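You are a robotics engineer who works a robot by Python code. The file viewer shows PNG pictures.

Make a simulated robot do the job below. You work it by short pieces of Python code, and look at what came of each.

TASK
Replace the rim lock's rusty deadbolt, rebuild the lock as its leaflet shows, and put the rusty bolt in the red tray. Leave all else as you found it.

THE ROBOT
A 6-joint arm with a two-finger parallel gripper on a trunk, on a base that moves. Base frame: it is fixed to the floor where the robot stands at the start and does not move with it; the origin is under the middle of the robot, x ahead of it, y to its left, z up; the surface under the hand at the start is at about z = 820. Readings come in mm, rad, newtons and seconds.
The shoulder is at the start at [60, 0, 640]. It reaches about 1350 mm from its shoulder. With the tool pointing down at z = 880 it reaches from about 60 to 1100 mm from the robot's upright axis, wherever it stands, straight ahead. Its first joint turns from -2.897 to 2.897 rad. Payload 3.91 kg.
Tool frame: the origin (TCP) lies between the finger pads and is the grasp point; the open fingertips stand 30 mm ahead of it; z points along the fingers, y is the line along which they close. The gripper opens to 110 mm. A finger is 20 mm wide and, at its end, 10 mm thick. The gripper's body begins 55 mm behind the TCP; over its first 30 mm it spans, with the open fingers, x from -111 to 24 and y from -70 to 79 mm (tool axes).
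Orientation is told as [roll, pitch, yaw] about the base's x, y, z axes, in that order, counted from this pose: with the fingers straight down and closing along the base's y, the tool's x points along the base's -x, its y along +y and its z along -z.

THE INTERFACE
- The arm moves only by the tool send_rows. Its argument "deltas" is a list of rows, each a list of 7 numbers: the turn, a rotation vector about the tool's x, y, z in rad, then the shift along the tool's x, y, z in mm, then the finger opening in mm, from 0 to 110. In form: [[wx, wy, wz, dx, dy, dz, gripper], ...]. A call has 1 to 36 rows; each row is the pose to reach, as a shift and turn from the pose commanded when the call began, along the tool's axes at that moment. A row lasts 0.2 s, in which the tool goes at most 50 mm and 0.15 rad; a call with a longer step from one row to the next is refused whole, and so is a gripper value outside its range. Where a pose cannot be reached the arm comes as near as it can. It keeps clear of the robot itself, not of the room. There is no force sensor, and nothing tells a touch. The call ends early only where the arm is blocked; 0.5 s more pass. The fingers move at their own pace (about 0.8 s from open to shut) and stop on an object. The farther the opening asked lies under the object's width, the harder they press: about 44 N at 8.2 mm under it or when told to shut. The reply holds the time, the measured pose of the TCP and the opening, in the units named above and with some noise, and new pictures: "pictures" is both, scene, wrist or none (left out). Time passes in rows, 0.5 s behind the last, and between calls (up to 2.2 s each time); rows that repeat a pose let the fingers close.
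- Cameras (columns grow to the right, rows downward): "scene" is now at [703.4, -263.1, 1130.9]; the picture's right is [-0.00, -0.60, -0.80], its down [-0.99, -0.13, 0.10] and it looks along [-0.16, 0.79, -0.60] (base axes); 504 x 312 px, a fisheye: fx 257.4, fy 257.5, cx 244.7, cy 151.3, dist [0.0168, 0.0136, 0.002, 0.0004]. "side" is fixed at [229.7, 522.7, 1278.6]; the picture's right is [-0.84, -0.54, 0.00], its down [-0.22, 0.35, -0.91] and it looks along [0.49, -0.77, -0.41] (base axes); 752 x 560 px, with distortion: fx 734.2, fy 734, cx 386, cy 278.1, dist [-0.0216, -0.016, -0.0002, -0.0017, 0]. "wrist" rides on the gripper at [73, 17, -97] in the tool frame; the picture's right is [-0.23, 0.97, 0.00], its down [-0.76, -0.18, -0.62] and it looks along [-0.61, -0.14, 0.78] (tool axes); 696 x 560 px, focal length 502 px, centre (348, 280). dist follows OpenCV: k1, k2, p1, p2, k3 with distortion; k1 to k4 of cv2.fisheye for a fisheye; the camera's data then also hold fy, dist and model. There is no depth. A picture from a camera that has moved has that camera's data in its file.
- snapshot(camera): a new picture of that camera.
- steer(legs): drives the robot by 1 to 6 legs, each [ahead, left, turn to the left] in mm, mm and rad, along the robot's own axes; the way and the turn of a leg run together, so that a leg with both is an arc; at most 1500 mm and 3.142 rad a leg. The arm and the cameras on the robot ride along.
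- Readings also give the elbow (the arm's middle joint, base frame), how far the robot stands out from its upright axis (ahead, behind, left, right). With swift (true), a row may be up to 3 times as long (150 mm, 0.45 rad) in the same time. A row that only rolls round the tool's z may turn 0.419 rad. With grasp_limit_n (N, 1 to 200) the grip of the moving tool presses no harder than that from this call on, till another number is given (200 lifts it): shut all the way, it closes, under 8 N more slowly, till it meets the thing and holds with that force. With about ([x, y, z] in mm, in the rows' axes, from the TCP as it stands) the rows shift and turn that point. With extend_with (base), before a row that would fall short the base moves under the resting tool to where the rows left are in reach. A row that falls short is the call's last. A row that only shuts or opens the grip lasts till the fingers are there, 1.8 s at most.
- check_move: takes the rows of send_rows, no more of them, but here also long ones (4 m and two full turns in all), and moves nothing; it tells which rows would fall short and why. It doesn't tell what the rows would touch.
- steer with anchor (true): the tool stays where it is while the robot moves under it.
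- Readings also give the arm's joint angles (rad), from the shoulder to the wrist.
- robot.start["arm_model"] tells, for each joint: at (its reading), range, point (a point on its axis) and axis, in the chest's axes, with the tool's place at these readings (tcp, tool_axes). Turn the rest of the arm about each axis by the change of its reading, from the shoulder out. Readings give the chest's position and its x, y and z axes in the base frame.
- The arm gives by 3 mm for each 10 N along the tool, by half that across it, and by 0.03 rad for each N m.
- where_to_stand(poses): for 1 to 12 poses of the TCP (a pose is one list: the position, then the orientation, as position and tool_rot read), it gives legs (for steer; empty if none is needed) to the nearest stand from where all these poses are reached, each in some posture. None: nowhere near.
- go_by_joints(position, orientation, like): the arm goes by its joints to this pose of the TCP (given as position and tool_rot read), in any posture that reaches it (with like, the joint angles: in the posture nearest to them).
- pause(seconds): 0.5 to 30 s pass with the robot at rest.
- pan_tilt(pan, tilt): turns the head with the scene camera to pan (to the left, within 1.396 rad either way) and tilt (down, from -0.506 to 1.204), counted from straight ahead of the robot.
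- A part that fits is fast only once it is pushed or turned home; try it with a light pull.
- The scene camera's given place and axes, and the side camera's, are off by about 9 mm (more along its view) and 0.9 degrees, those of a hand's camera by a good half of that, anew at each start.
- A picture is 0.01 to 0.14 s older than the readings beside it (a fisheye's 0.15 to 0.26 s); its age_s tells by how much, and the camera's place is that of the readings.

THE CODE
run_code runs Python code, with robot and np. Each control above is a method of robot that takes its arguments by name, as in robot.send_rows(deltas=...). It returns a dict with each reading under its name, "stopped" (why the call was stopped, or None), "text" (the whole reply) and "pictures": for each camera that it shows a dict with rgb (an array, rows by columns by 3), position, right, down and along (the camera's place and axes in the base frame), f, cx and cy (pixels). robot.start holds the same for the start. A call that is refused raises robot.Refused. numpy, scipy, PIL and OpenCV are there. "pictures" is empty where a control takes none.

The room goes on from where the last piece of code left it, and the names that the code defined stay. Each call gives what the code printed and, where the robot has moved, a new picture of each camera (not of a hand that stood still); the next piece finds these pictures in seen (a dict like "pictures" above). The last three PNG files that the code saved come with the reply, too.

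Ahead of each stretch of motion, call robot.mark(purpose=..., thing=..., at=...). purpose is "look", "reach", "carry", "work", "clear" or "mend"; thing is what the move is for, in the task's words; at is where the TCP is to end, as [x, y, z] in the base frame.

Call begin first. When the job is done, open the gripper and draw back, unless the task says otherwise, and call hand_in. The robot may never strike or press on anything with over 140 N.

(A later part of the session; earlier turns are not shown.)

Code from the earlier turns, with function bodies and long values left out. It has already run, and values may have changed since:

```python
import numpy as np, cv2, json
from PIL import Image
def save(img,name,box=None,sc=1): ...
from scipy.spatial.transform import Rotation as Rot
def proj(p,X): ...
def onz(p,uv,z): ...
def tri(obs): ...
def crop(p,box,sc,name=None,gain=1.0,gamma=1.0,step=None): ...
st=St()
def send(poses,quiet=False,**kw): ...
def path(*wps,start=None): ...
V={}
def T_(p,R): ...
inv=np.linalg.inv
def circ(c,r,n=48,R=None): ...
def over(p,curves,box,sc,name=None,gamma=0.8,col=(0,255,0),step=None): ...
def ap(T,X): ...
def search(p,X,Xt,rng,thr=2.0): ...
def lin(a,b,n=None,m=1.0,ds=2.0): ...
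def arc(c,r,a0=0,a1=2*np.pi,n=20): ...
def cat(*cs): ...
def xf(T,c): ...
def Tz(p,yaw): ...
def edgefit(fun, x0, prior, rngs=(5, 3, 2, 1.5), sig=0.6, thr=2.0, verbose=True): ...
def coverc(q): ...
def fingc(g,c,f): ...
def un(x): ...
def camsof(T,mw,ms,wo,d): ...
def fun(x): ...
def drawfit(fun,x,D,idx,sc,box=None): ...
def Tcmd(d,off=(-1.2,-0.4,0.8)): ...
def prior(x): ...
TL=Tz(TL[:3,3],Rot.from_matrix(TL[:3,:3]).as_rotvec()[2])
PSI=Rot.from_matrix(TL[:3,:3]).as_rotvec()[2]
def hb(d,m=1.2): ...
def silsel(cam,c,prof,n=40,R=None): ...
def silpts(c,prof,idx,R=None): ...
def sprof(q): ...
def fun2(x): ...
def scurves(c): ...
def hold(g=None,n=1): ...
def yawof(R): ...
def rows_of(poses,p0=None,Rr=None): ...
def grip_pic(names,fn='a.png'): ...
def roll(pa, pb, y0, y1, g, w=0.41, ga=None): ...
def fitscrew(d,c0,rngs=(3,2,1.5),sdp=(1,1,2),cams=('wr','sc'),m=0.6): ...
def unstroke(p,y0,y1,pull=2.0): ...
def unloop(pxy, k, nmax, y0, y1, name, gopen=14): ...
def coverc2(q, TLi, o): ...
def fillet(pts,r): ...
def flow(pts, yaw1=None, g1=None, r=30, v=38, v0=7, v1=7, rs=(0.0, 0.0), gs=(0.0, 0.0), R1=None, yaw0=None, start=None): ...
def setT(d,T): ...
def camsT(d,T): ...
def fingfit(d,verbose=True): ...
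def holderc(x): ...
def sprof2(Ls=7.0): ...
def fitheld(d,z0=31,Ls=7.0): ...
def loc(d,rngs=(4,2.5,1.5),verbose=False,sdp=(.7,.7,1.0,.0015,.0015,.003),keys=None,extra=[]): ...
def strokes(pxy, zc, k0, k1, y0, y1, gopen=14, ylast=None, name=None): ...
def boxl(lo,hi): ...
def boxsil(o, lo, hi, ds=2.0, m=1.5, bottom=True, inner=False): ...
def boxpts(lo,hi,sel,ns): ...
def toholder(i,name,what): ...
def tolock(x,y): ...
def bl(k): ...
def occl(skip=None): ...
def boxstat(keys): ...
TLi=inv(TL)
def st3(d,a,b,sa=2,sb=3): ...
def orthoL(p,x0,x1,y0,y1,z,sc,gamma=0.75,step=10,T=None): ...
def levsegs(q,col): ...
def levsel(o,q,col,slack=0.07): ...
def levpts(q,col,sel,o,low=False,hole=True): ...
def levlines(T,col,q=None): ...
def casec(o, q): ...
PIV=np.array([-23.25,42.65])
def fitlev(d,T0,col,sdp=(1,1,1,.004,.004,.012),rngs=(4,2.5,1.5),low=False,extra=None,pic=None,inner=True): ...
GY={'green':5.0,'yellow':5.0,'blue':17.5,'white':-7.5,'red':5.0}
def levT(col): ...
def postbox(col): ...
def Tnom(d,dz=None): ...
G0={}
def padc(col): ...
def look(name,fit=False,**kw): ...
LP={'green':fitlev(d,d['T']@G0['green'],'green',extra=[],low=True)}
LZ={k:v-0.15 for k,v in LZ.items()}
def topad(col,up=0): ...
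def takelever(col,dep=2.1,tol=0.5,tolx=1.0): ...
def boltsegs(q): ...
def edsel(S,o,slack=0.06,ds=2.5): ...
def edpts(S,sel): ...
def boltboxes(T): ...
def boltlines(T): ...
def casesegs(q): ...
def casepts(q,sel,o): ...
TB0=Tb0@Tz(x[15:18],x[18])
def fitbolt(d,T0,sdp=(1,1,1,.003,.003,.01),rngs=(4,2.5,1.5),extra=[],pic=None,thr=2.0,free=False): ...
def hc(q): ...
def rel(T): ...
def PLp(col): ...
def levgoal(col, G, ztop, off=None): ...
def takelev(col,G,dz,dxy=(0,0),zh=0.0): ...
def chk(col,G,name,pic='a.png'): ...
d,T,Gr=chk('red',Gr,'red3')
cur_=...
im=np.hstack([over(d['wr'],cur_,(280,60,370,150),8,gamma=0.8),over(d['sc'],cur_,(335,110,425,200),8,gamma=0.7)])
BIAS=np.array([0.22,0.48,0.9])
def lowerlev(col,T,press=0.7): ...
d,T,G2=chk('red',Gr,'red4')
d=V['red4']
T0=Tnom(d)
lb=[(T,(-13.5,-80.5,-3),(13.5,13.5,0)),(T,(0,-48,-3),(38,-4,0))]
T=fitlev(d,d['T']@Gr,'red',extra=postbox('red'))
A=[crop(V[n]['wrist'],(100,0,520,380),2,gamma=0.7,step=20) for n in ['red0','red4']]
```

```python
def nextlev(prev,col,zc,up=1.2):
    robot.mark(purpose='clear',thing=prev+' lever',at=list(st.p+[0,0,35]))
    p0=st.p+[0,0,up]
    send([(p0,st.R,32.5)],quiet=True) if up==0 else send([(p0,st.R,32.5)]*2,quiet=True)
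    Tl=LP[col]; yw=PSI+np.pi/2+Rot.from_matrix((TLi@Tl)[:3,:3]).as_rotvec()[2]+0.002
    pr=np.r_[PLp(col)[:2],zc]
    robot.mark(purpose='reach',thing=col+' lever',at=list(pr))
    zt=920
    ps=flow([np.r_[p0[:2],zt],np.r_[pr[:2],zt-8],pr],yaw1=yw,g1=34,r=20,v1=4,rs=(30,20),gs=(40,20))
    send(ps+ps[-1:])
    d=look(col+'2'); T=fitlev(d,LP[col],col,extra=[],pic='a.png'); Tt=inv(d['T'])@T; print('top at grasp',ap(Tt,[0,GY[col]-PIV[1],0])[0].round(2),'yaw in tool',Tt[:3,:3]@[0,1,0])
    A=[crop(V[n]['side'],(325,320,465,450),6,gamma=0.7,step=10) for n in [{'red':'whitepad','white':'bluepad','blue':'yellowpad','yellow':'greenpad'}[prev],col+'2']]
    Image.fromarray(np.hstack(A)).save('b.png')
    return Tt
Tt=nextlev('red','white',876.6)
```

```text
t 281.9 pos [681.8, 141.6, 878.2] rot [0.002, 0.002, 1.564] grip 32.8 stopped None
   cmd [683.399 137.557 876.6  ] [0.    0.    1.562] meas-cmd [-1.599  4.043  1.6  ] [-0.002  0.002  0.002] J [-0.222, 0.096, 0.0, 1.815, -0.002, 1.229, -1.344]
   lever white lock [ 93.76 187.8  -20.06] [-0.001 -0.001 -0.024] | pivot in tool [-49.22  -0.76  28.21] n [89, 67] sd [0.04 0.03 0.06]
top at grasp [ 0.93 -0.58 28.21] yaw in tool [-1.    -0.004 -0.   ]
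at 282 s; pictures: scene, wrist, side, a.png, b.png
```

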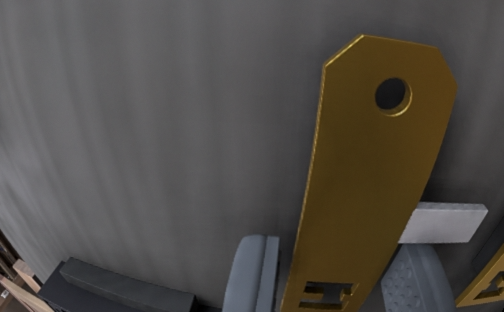

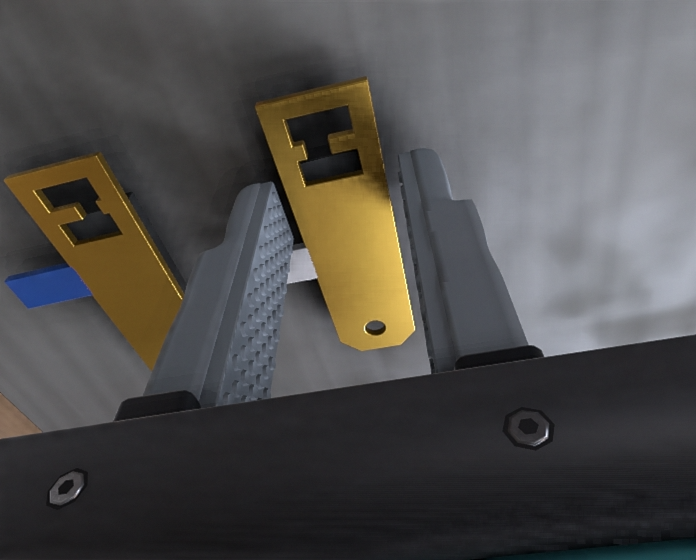

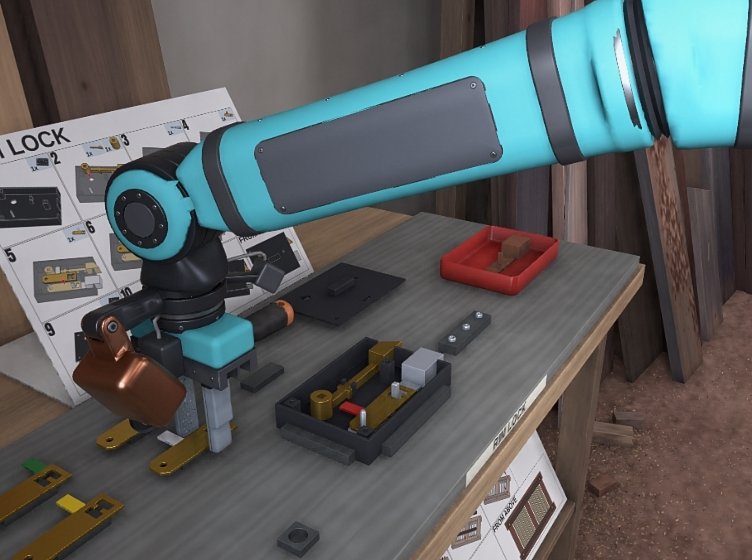

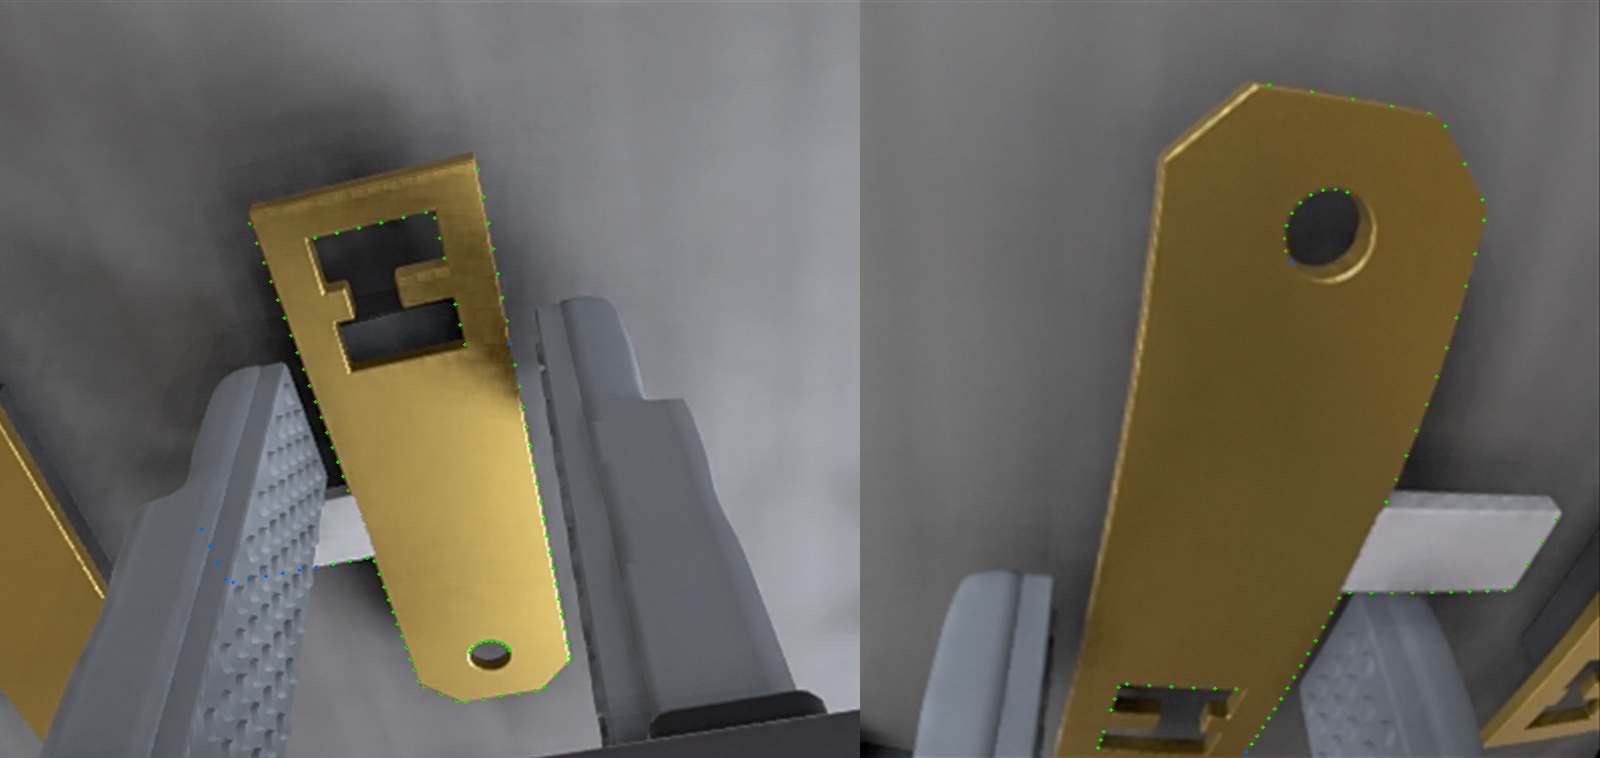

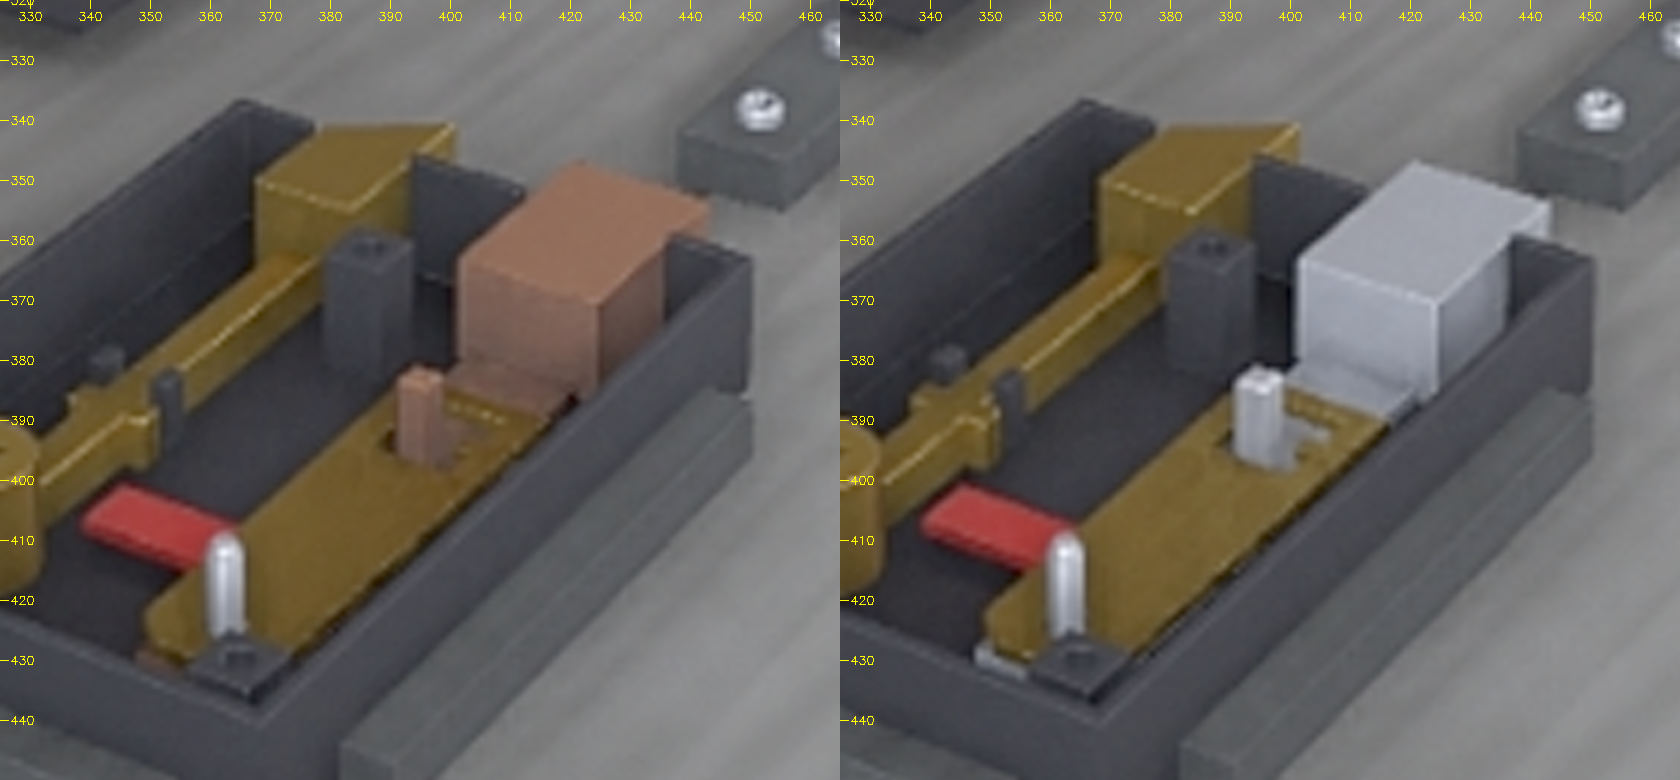

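```python
def takelev(col,G,dz,dxy=(0,0),zh=-0.8,off=(-1.35,-0.2,1.5)):
    p0=st.p+np.r_[dxy,dz]
    send([(p0,st.R,st.g),(p0,st.R,0)] if abs(dz)+np.abs(dxy).sum()>0 else hold(0),quiet=True)
    print('grip',st.last['gripper_width'])
    G=G.copy(); G[2,3]+=dz; G[0,3]+=dxy[1]*0.6; G[1,3]=G[1,3]-ap(G,[0,GY[col]-PIV[1],0])[0][1]
    ph,yw=levgoal(col,G,zh,np.array(off))
    robot.mark(purpose='carry',thing=col+' lever',at=list(ph))
    zt=ph[2]+24
    ps=flow([np.r_[p0[:2],zt],np.r_[ph[:2],zt],ph],yaw1=yw,r=20,v1=4,rs=(20,20))
    send(ps+ps[-1:])
    return G
def chk(col,G,name,pic='a.png',dz=1.2,on=False):
    d=look(name); T0=d['T'].copy(); T0[2,3]+=dz; T0[:2,3]+=[0.5,0.5]; setT(d,T0); ex=postbox(col) if on else []
    T=fitlev(d,d['T']@G,col,extra=ex)
    lb=[(T,(-13.5,-80.5,-3),(13.5,13.5,0)),(T,(0,-60,-3),(38,-4,0))]
    loc(d,keys=['case','fence'],extra=lb+boltboxes(TB0),sdp=(1,1,1.5,.002,.002,.003))
    T=fitlev(d,d['T']@G,col,extra=ex,pic=pic); G=inv(d['T'])@T; Tl=TLi@T
    print('   pivot err',(Tl[:3,3]-np.r_[PIV,LZ[col]]-BIAS).round(2),'window',(ap(Tl,[0,-60.2,0])[0]-BIAS).round(2),'top at grasp',ap(G,[0,GY[col]-PIV[1],0])[0].round(2))
    B=T_(TL[:3,:3]@BIAS,np.eye(3))
    cur_=[ap(B@TL,circ((*PIV,z),r)) for r,z in [(3,-8.5),(1.6,-5.8)]]+[ap(B@TB0,l) for l in boxl((-3,-3,-18.6),(3,3,-3))]
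    u=proj(d['wr'],ap(T,[0,-60,0]))[0].astype(int); v=proj(d['sc'],ap(T,[0,0,0]))[0].astype(int)
    im=np.hstack([over(d['wr'],cur_,(u[0]-45,u[1]-50,u[0]+45,u[1]+40),6,gamma=0.8),over(d['sc'],cur_,(v[0]-45,v[1]-45,v[0]+45,v[1]+45),6,gamma=0.7)]); Image.fromarray(im).save('b.png')
    return d,T,G
Gr=takelev('white',Tt,-0.5,(0.4,-0.7))
d,T,Gr=chk('white',Gr,'white3')
```

```text
grip 26.6
t 285.6 pos [568.7, -8.4, 897.2] rot [0.002, -0.001, 1.585] grip 26.5 stopped None
   cmd [569.531  -9.588 894.758] [0.    0.    1.587] meas-cmd [-0.831  1.188  2.442] [ 0.001  0.002 -0.002] J [0.017, -0.124, 0.0, 2.018, 0.002, 1.246, -1.604]
   lever white lock [-22.63  42.98  -0.37] [-0.     0.    -0.005] | pivot in tool [-49.87  -0.45  27.88] n [54, 59] sd [0.05 0.03 0.08]
   loc [568.994  -8.694 896.895] [0.006 0.002 1.585] true-cmd [-0.536  0.894  2.136] n [40, 54] sd [0.49 0.08 0.08]
   lever white lock [-22.27  43.94  -0.39] [-0.001  0.006 -0.006] | pivot in tool [-49.87  -0.45  27.88] n [54, 59] sd [0.05 0.03 0.08]
   pivot err [ 0.76  0.81 16.56] window [-22.84 -16.74  -1.22] top at grasp [ 0.28  0.02 27.93]
at 286 s; pictures: scene, wrist, side, a.png, b.png
```

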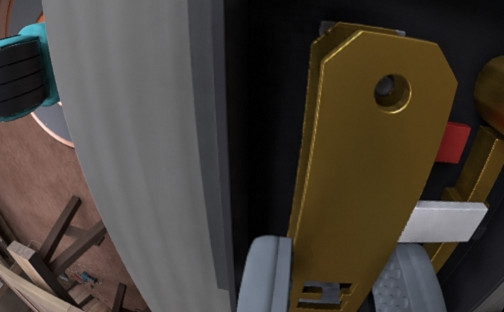

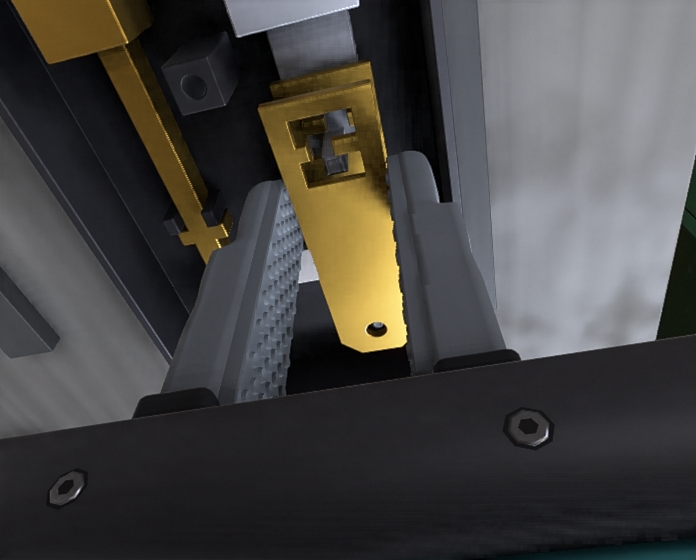

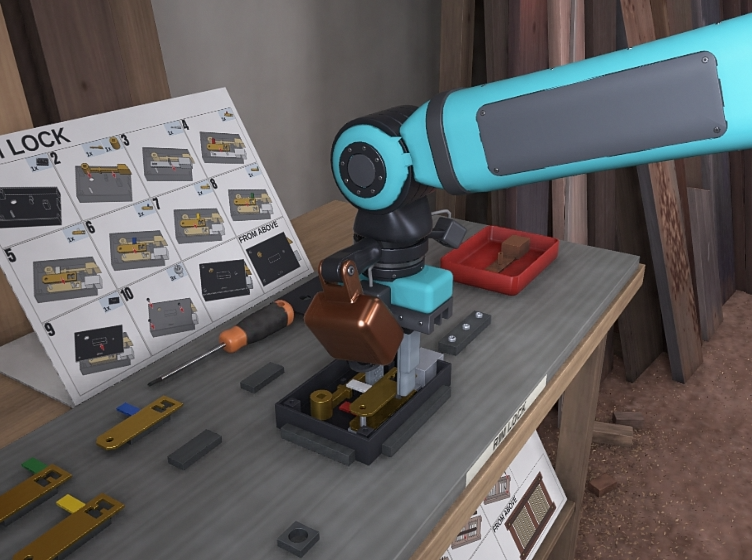

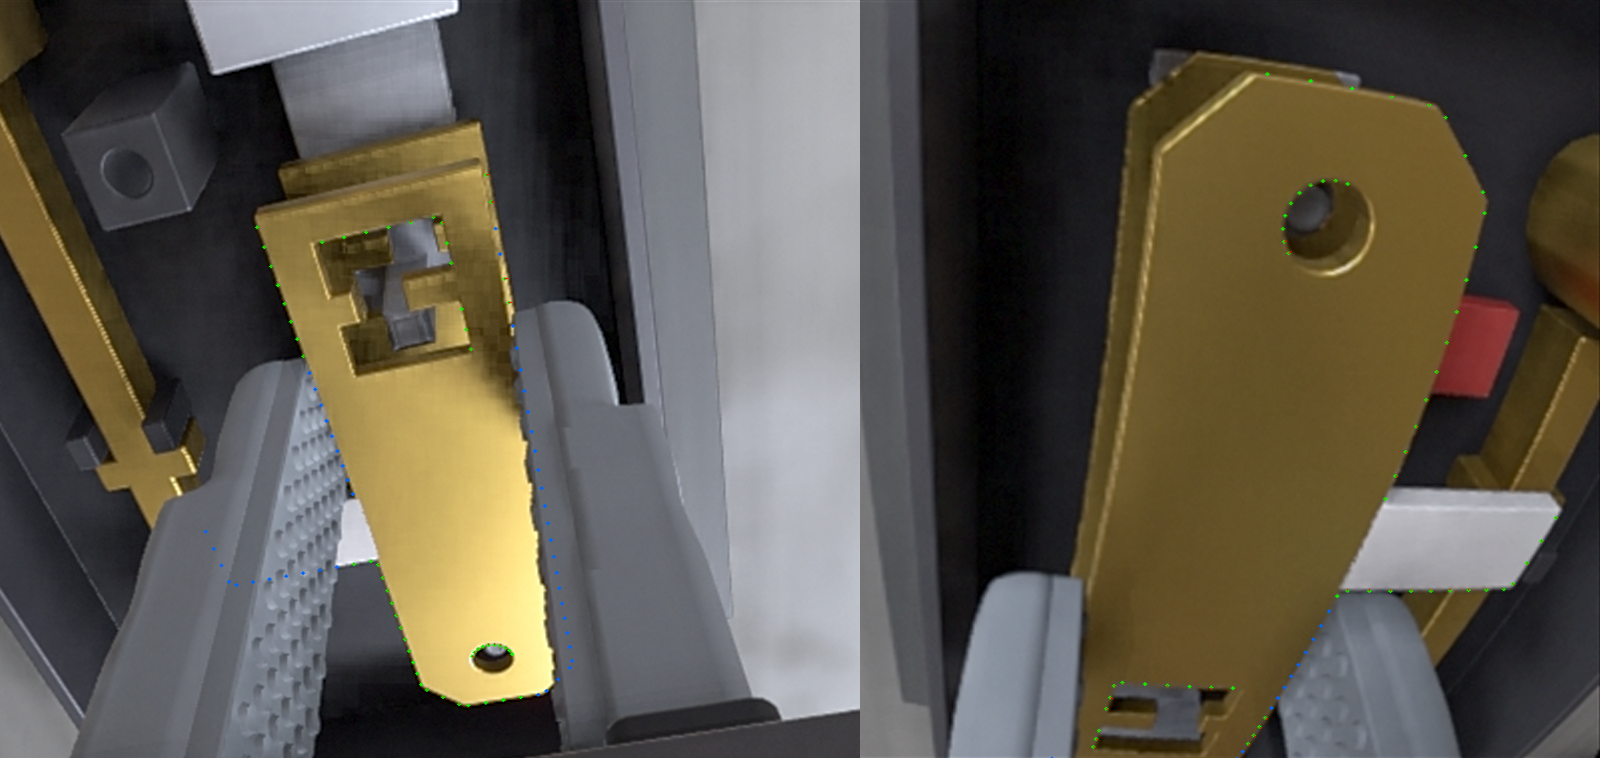

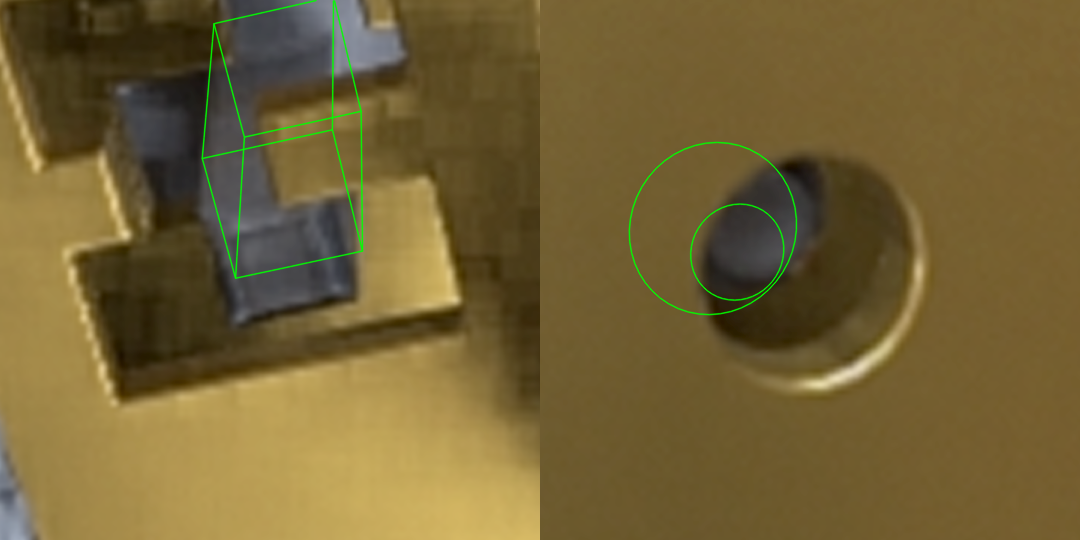

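```python
f,x,D=d['fit']; a=drawfit(f,x,D,[0],1.5,(40,0,696,420)); b=drawfit(f,x,D,[1],630/312,(100,0,504,312)); Image.fromarray(np.hstack([a[:628],b[:628]])).save('a.png')
d4=V['red4']
A=[crop(d['wrist'],(305,135,365,195),12,gamma=0.6,step=10),crop(d['wrist'],(360,315,390,345),24,gamma=0.6,step=5),crop(d['scene'],(365,65,425,125),12,gamma=0.5,step=10)]
Image.fromarray(np.hstack(A)).save('b.png')
A=[crop(d4['wrist'],(290,115,350,175),12,gamma=0.8,step=10),crop(d4['wrist'],(356,320,386,350),24,gamma=0.8,step=5),crop(d4['scene'],(365,175,425,235),12,gamma=0.8,step=10)]
Image.fromarray(np.hstack(A)).save('c.png')
```

```text
at 286 s; pictures: a.png
```

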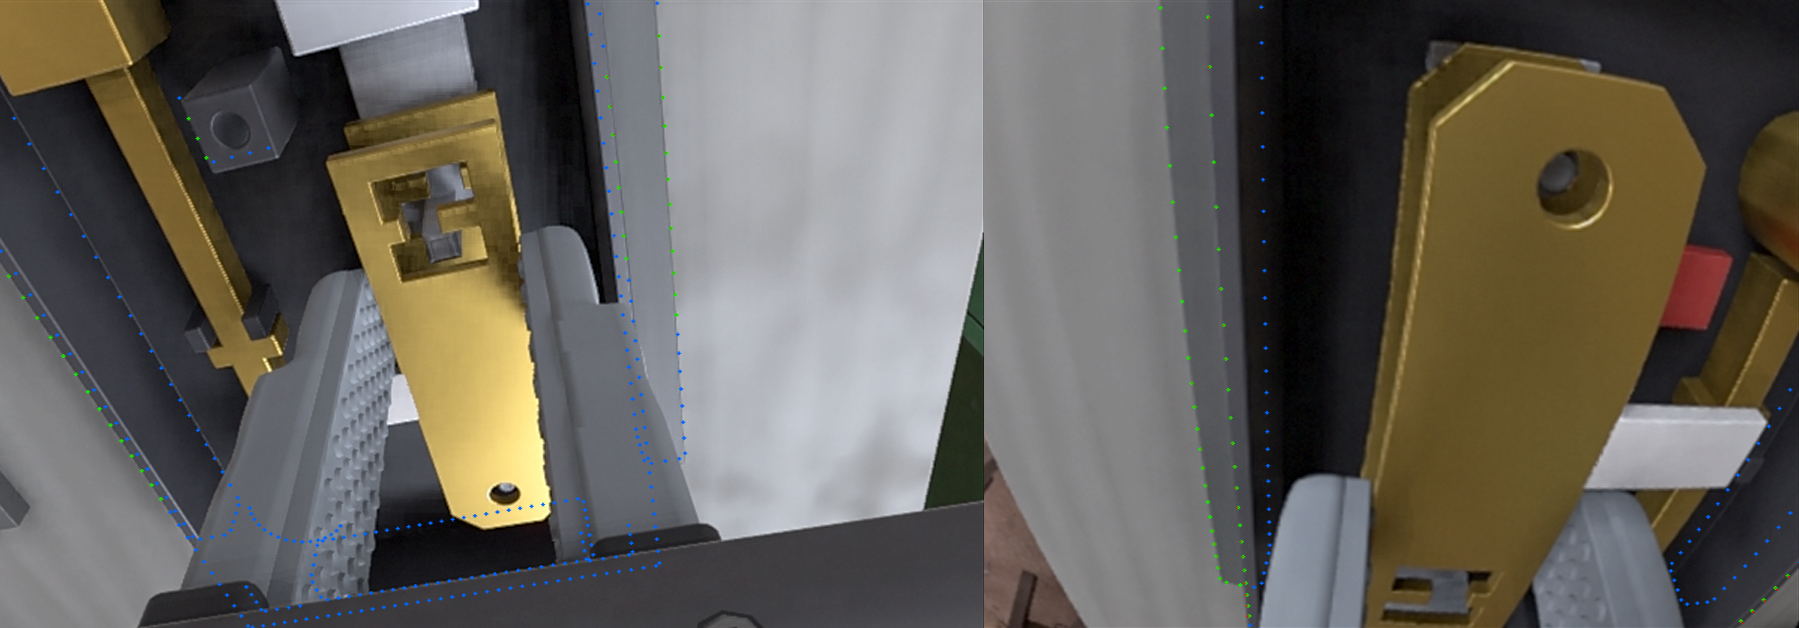

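```python
A=[crop(d['wrist'],(305,135,365,195),9,gamma=0.6,step=10),crop(d['wrist'],(360,315,390,345),18,gamma=0.6,step=5),crop(d['scene'],(365,65,425,125),9,gamma=0.5,step=10)]
B_=[crop(d4['wrist'],(290,115,350,175),9,gamma=0.8,step=10),crop(d4['wrist'],(356,320,386,350),18,gamma=0.8,step=5),crop(d4['scene'],(365,175,425,235),9,gamma=0.8,step=10)]
Image.fromarray(np.vstack([np.hstack(A),np.hstack(B_)])).save('b.png')
for dy in (-1.5,-0.5):
    T0=Tnom(d); T0[:3,3]+=[0.5,dy,1.2]; setT(d,T0)
    T=d['T']@Gr
    lb=[(T,(-13.5,-80.5,-3),(13.5,13.5,0)),(T,(0,-60,-3),(38,-4,0))]
    loc(d,keys=['case','fence'],extra=lb+boltboxes(TB0),sdp=(1,1,1.5,.002,.002,.003))
    Tl=TLi@d['T']@Gr; print((Tl[:3,3]-np.r_[PIV,LZ['white']]-BIAS).round(2))
f,x,D=d['fit']; a=drawfit(f,x,D,[0],1.5,(40,0,696,420)); b=drawfit(f,x,D,[1],630/312,(100,0,504,312)); Image.fromarray(np.hstack([a[:628],b[:628]])).save('a.png')
```

```text
loc [568.957 -10.638 896.905] [0.005 0.003 1.585] true-cmd [-0.573 -1.05   2.147] n [45, 49] sd [0.08 0.08 0.07]
[ 0.71 -1.15 16.54]
   loc [568.965 -10.631 896.906] [0.005 0.003 1.585] true-cmd [-0.566 -1.043  2.148] n [47, 49] sd [0.08 0.08 0.07]
[ 0.71 -1.14 16.54]
at 286 s; pictures: b.png, a.png
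```

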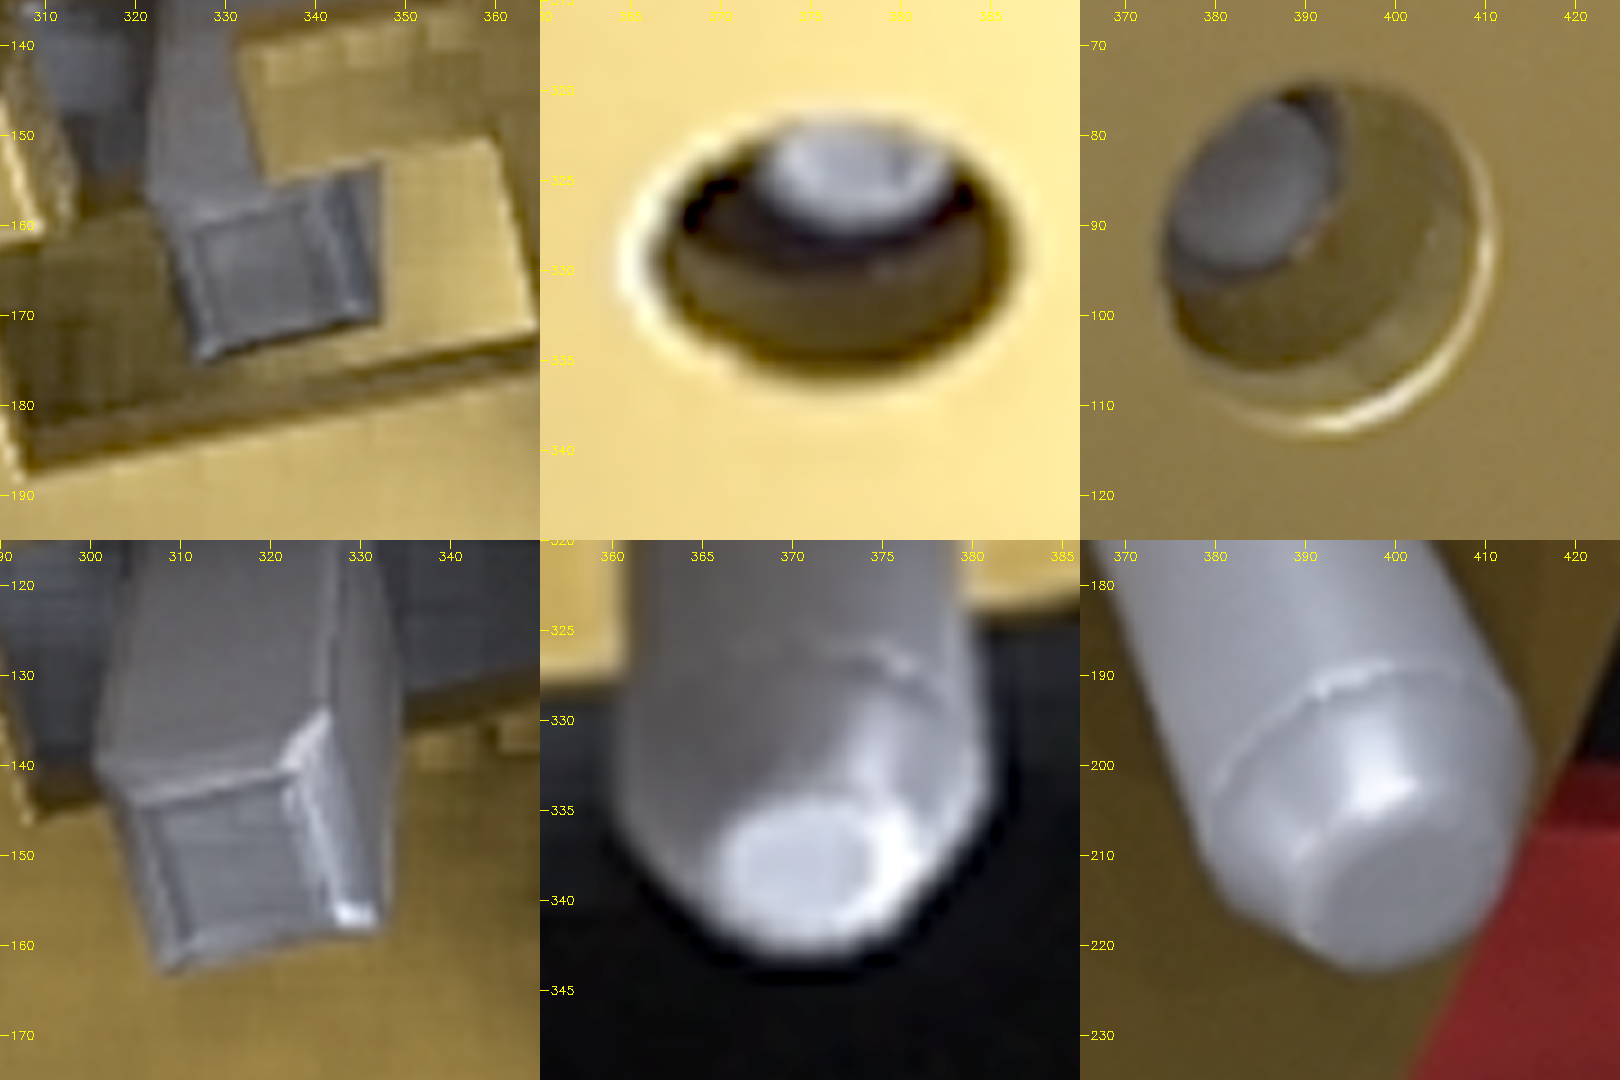

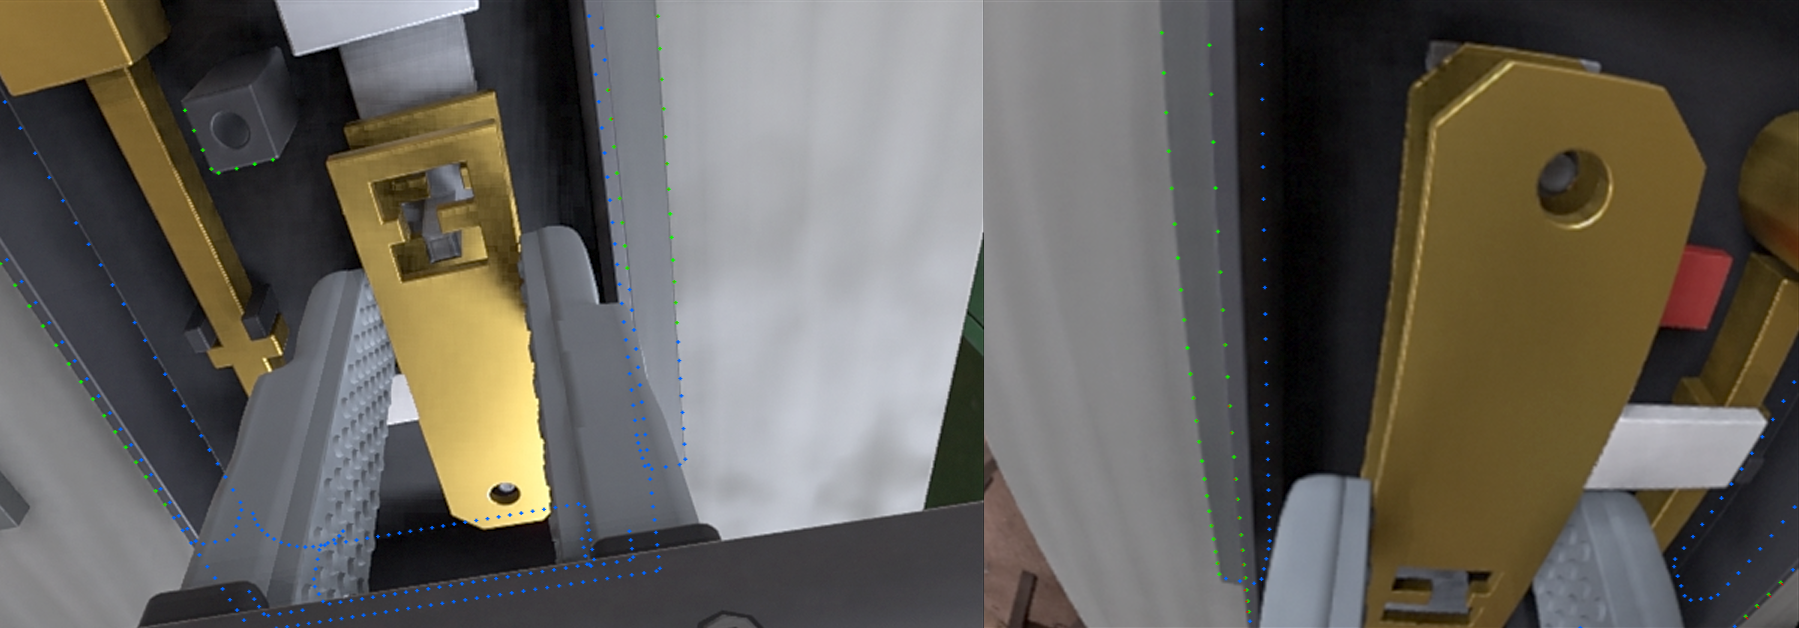

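```python
def postin(d,T,w,s,stump=None):
    X=tri([(d['wr'],w),(d['sc'],s)]) if False else None
    def ray_(c,uv):
        a=onz(c,uv,0.0) ; return c['position'],np.ravel(a)
    rs=[]
    for c,uv in ((d['wr'],w),(d['sc'],s)):
        o,a=ray_(c,uv); o=ap(inv(T),o)[0]; a=ap(inv(T),a)[0]; u=(a-o)/np.linalg.norm(a-o); rs.append((o,u))
    M=sum(np.eye(3)-np.outer(u,u) for o,u in rs); b=sum((np.eye(3)-np.outer(u,u))@o for o,u in rs); X=np.linalg.solve(M,b)
    print('post tip in lever',X.round(2),'per cam',[(o+u*(X[2]-o[2])/u[2])[:2].round(2) for o,u in rs])
    if stump is not None:
        o,a=ray_(d['wr'],stump); o=ap(inv(T),o)[0]; a=ap(inv(T),a)[0]; u=a-o; print('stump',(o+u*(X[2]-0.9-o[2])/u[2]).round(2))
    return X
T4=fitlev(d4,d4['T']@G2,'red',extra=postbox('red'))
postin(d4,T4,(370.3,338.3),(399.5,213.5),(316,150.7))
T=d['T']@Gr
postin(d,T,(376.3,324.0),(383.8,85.7),(334.5,165.3))
```

```text
   lever red lock [-22.86  42.85 -19.28] [ 0.002  0.007 -0.004] | pivot in tool [-37.07  -0.28  27.44] n [56, 41] sd [0.06 0.05 0.08]
post tip in lever [-0.25 -0.04 15.74] per cam [array([-0.01,  0.12]), array([-0.54, -0.01])]
stump [  0.34 -60.22  14.84]
post tip in lever [-0.34  0.45 -3.27] per cam [array([-0.14,  0.55]), array([-0.57,  0.42])]
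stump [ -0.07 -59.62  -4.17]
at 286 s; pictures: none, as the robot has not moved
```

```python
def lower2(col,dxy,tot):
    p0=st.p.copy(); dxy=np.array(dxy,float); pe=p0+np.r_[dxy,-tot]
    robot.mark(purpose='carry',thing=col+' lever',at=list(pe))
    a=min(9,tot)
    ps=path((p0+np.r_[dxy,-0.8],None,None,dict(n=1)),(p0+np.r_[dxy,-a],None,None,dict(n=int(np.ceil((a-0.8)/2.2)))))
    if tot>a: ps+=path((pe,None,None,dict(n=int(np.ceil((tot-a)/3.5)))),start=ps[-1])
    send(ps+ps[-1:])
def after(col,G,ref):
    d=look(col+'4'); T=fitlev(d,d['T']@G,col,extra=postbox(col)); print('in tool before',G[:3,3].round(2))
    A=[crop(V[n]['scene'],(200,0,504,312),2.6,gamma=0.7,step=20) for n in [ref,col+'4']]
    Image.fromarray(np.hstack(A)).save('a.png')
    A=[crop(V[n]['side'],(325,370,425,450),8,gamma=0.7,step=10) for n in [ref,col+'4']]
    Image.fromarray(np.hstack(A)).save('b.png')
    A=[crop(V[n]['wrist'],(100,0,520,380),1.9,gamma=0.7,step=20) for n in [ref,col+'4']]
    Image.fromarray(np.hstack(A)).save('c.png')
    return d,T
lower2('white',(-0.35,0.75),16.7)
d,T=after('white',Gr,'white0')
```

```text
t 287.8 pos [566.9, -8.6, 881.5] rot [0.0, -0.001, 1.585] grip 26.5 stopped None
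   cmd [569.181  -8.838 878.058] [0.    0.    1.587] meas-cmd [-2.281  0.238  3.442] [ 0.001  0.    -0.002] J [0.016, -0.119, 0.0, 2.042, 0.002, 1.215, -1.602]
   lever white lock [-23.47  43.2  -18.35] [-0.002 -0.    -0.003] | pivot in tool [-49.83  -0.45  27.96] n [51, 55] sd [0.06 0.03 0.09]
in tool before [-49.87  -0.45  27.88]
at 288 s; pictures: scene, wrist, side, a.png, b.png, c.png
```

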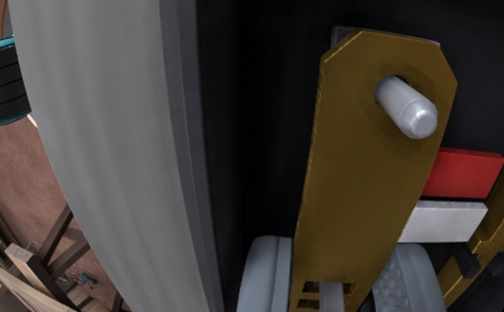

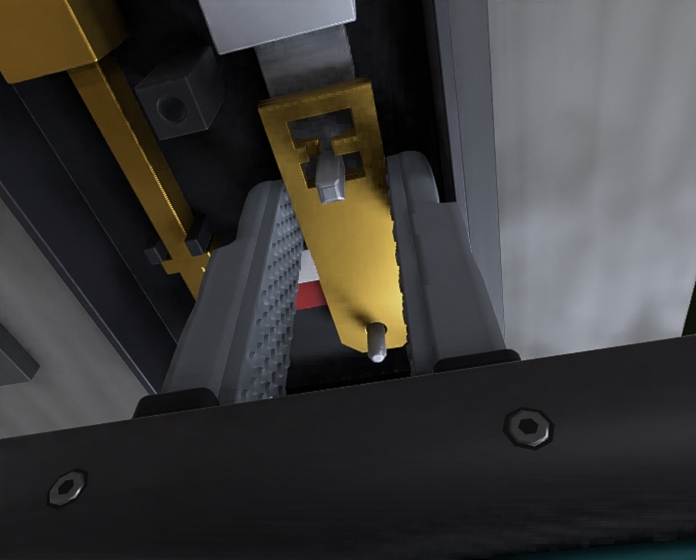

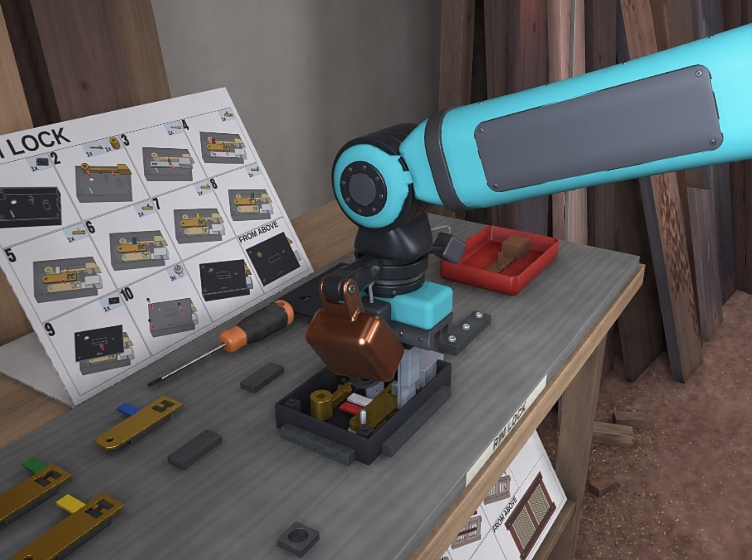

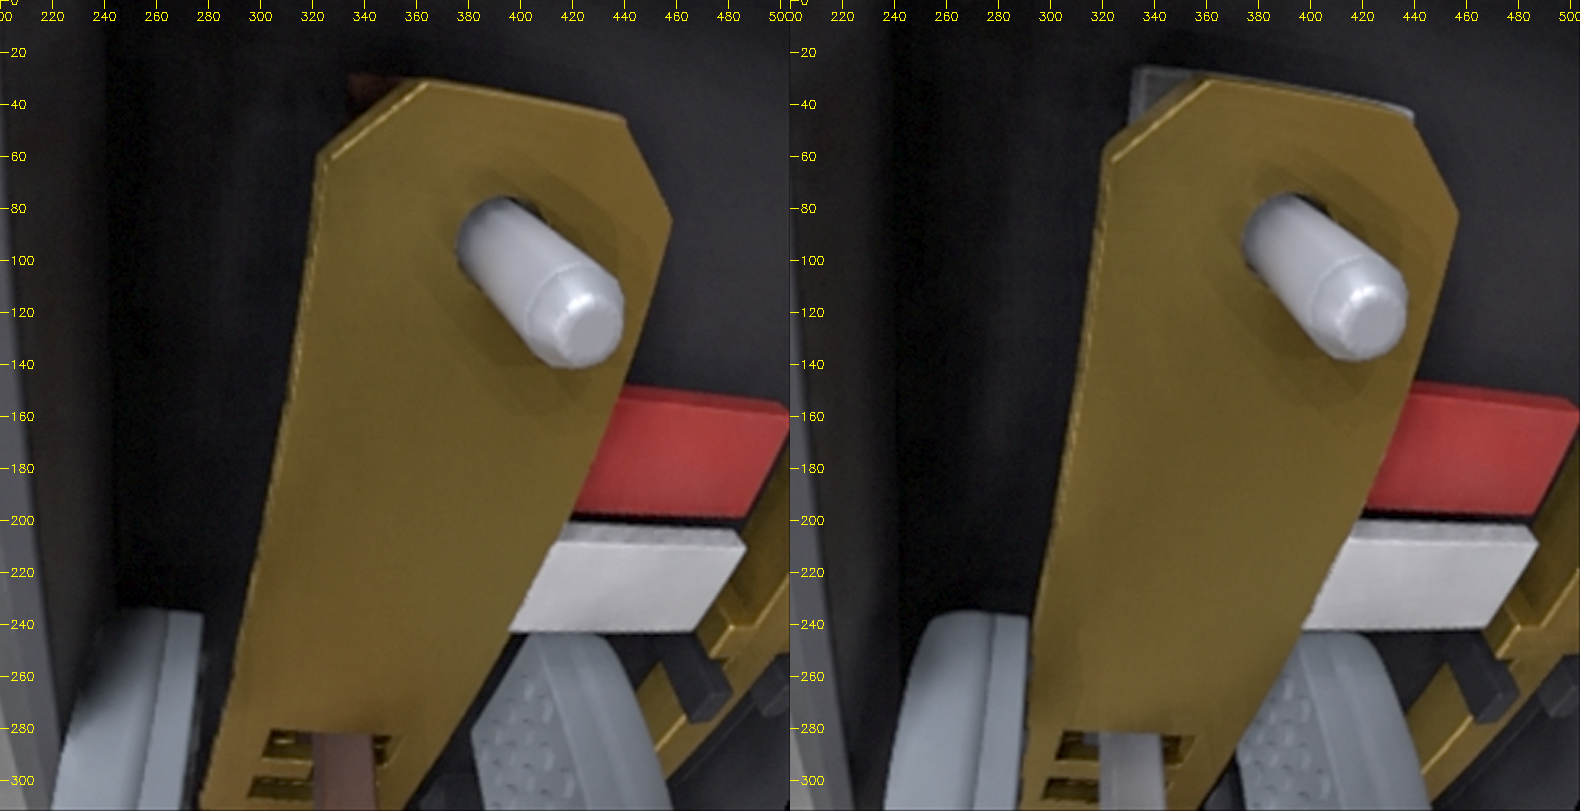

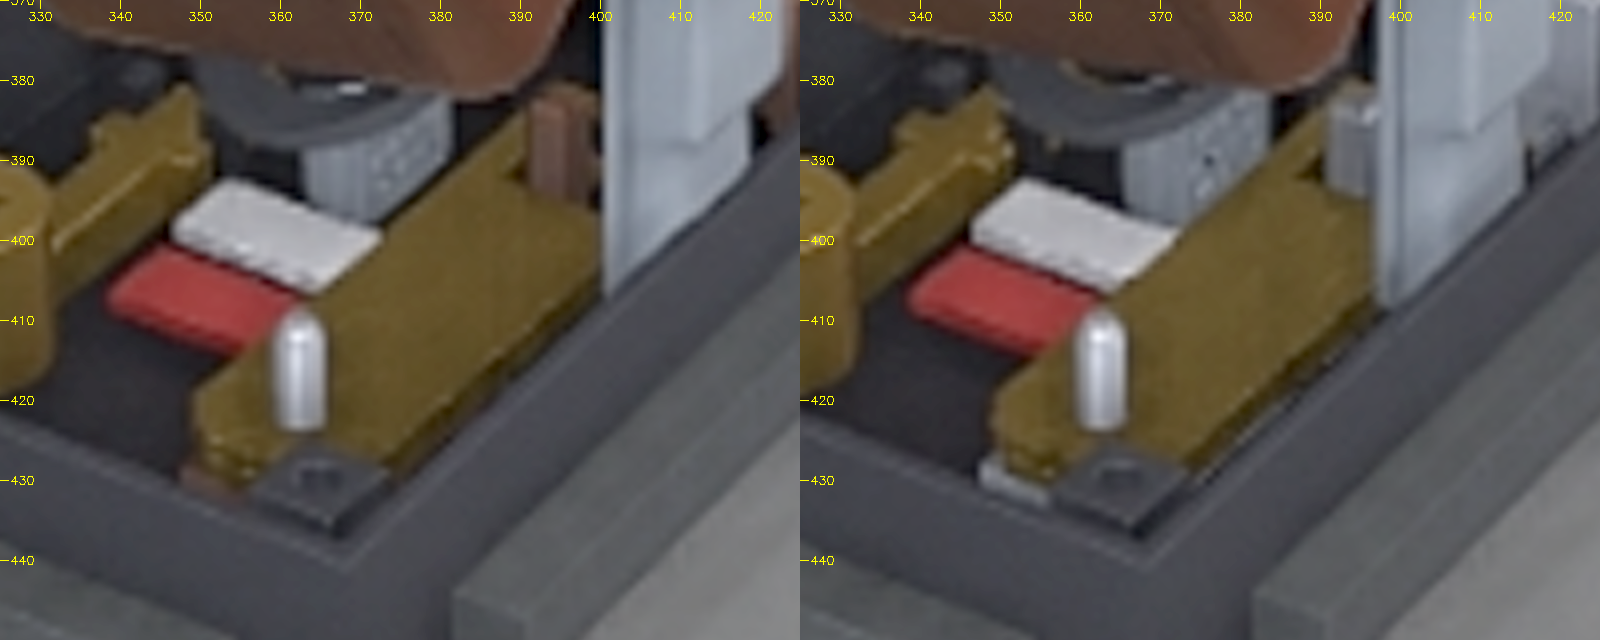

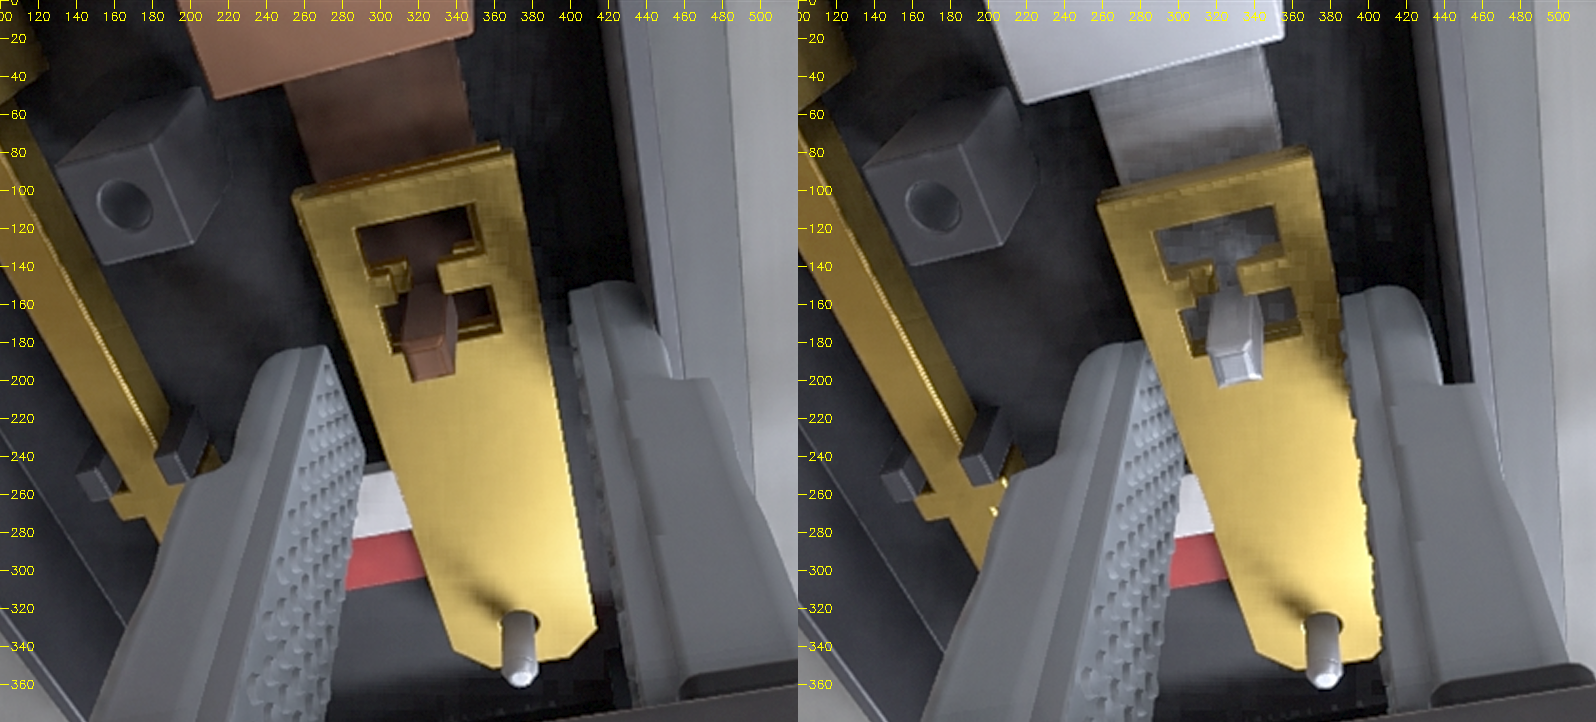

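```python
Tt=nextlev('white','blue',876.0)
```

```text
t 292.1 pos [754.2, 164.8, 878.4] rot [0.004, -0.001, 1.585] grip 33.6 stopped None
   cmd [754.909 163.83  876.   ] [0.    0.    1.584] meas-cmd [-0.709  0.97   2.4  ] [0.001 0.004 0.001] J [-0.234, 0.22, 0.0, 1.66, 0.002, 1.262, -1.351]
   lever blue lock [163.34 190.34 -20.93] [0.001 0.001 0.004] | pivot in tool [-26.19   0.38  28.51] n [94, 33] sd [0.03 0.03 0.06]
top at grasp [-1.04  0.32 28.56] yaw in tool [-1.     0.002 -0.002]
at 292 s; pictures: scene, wrist, side, a.png, b.png
```

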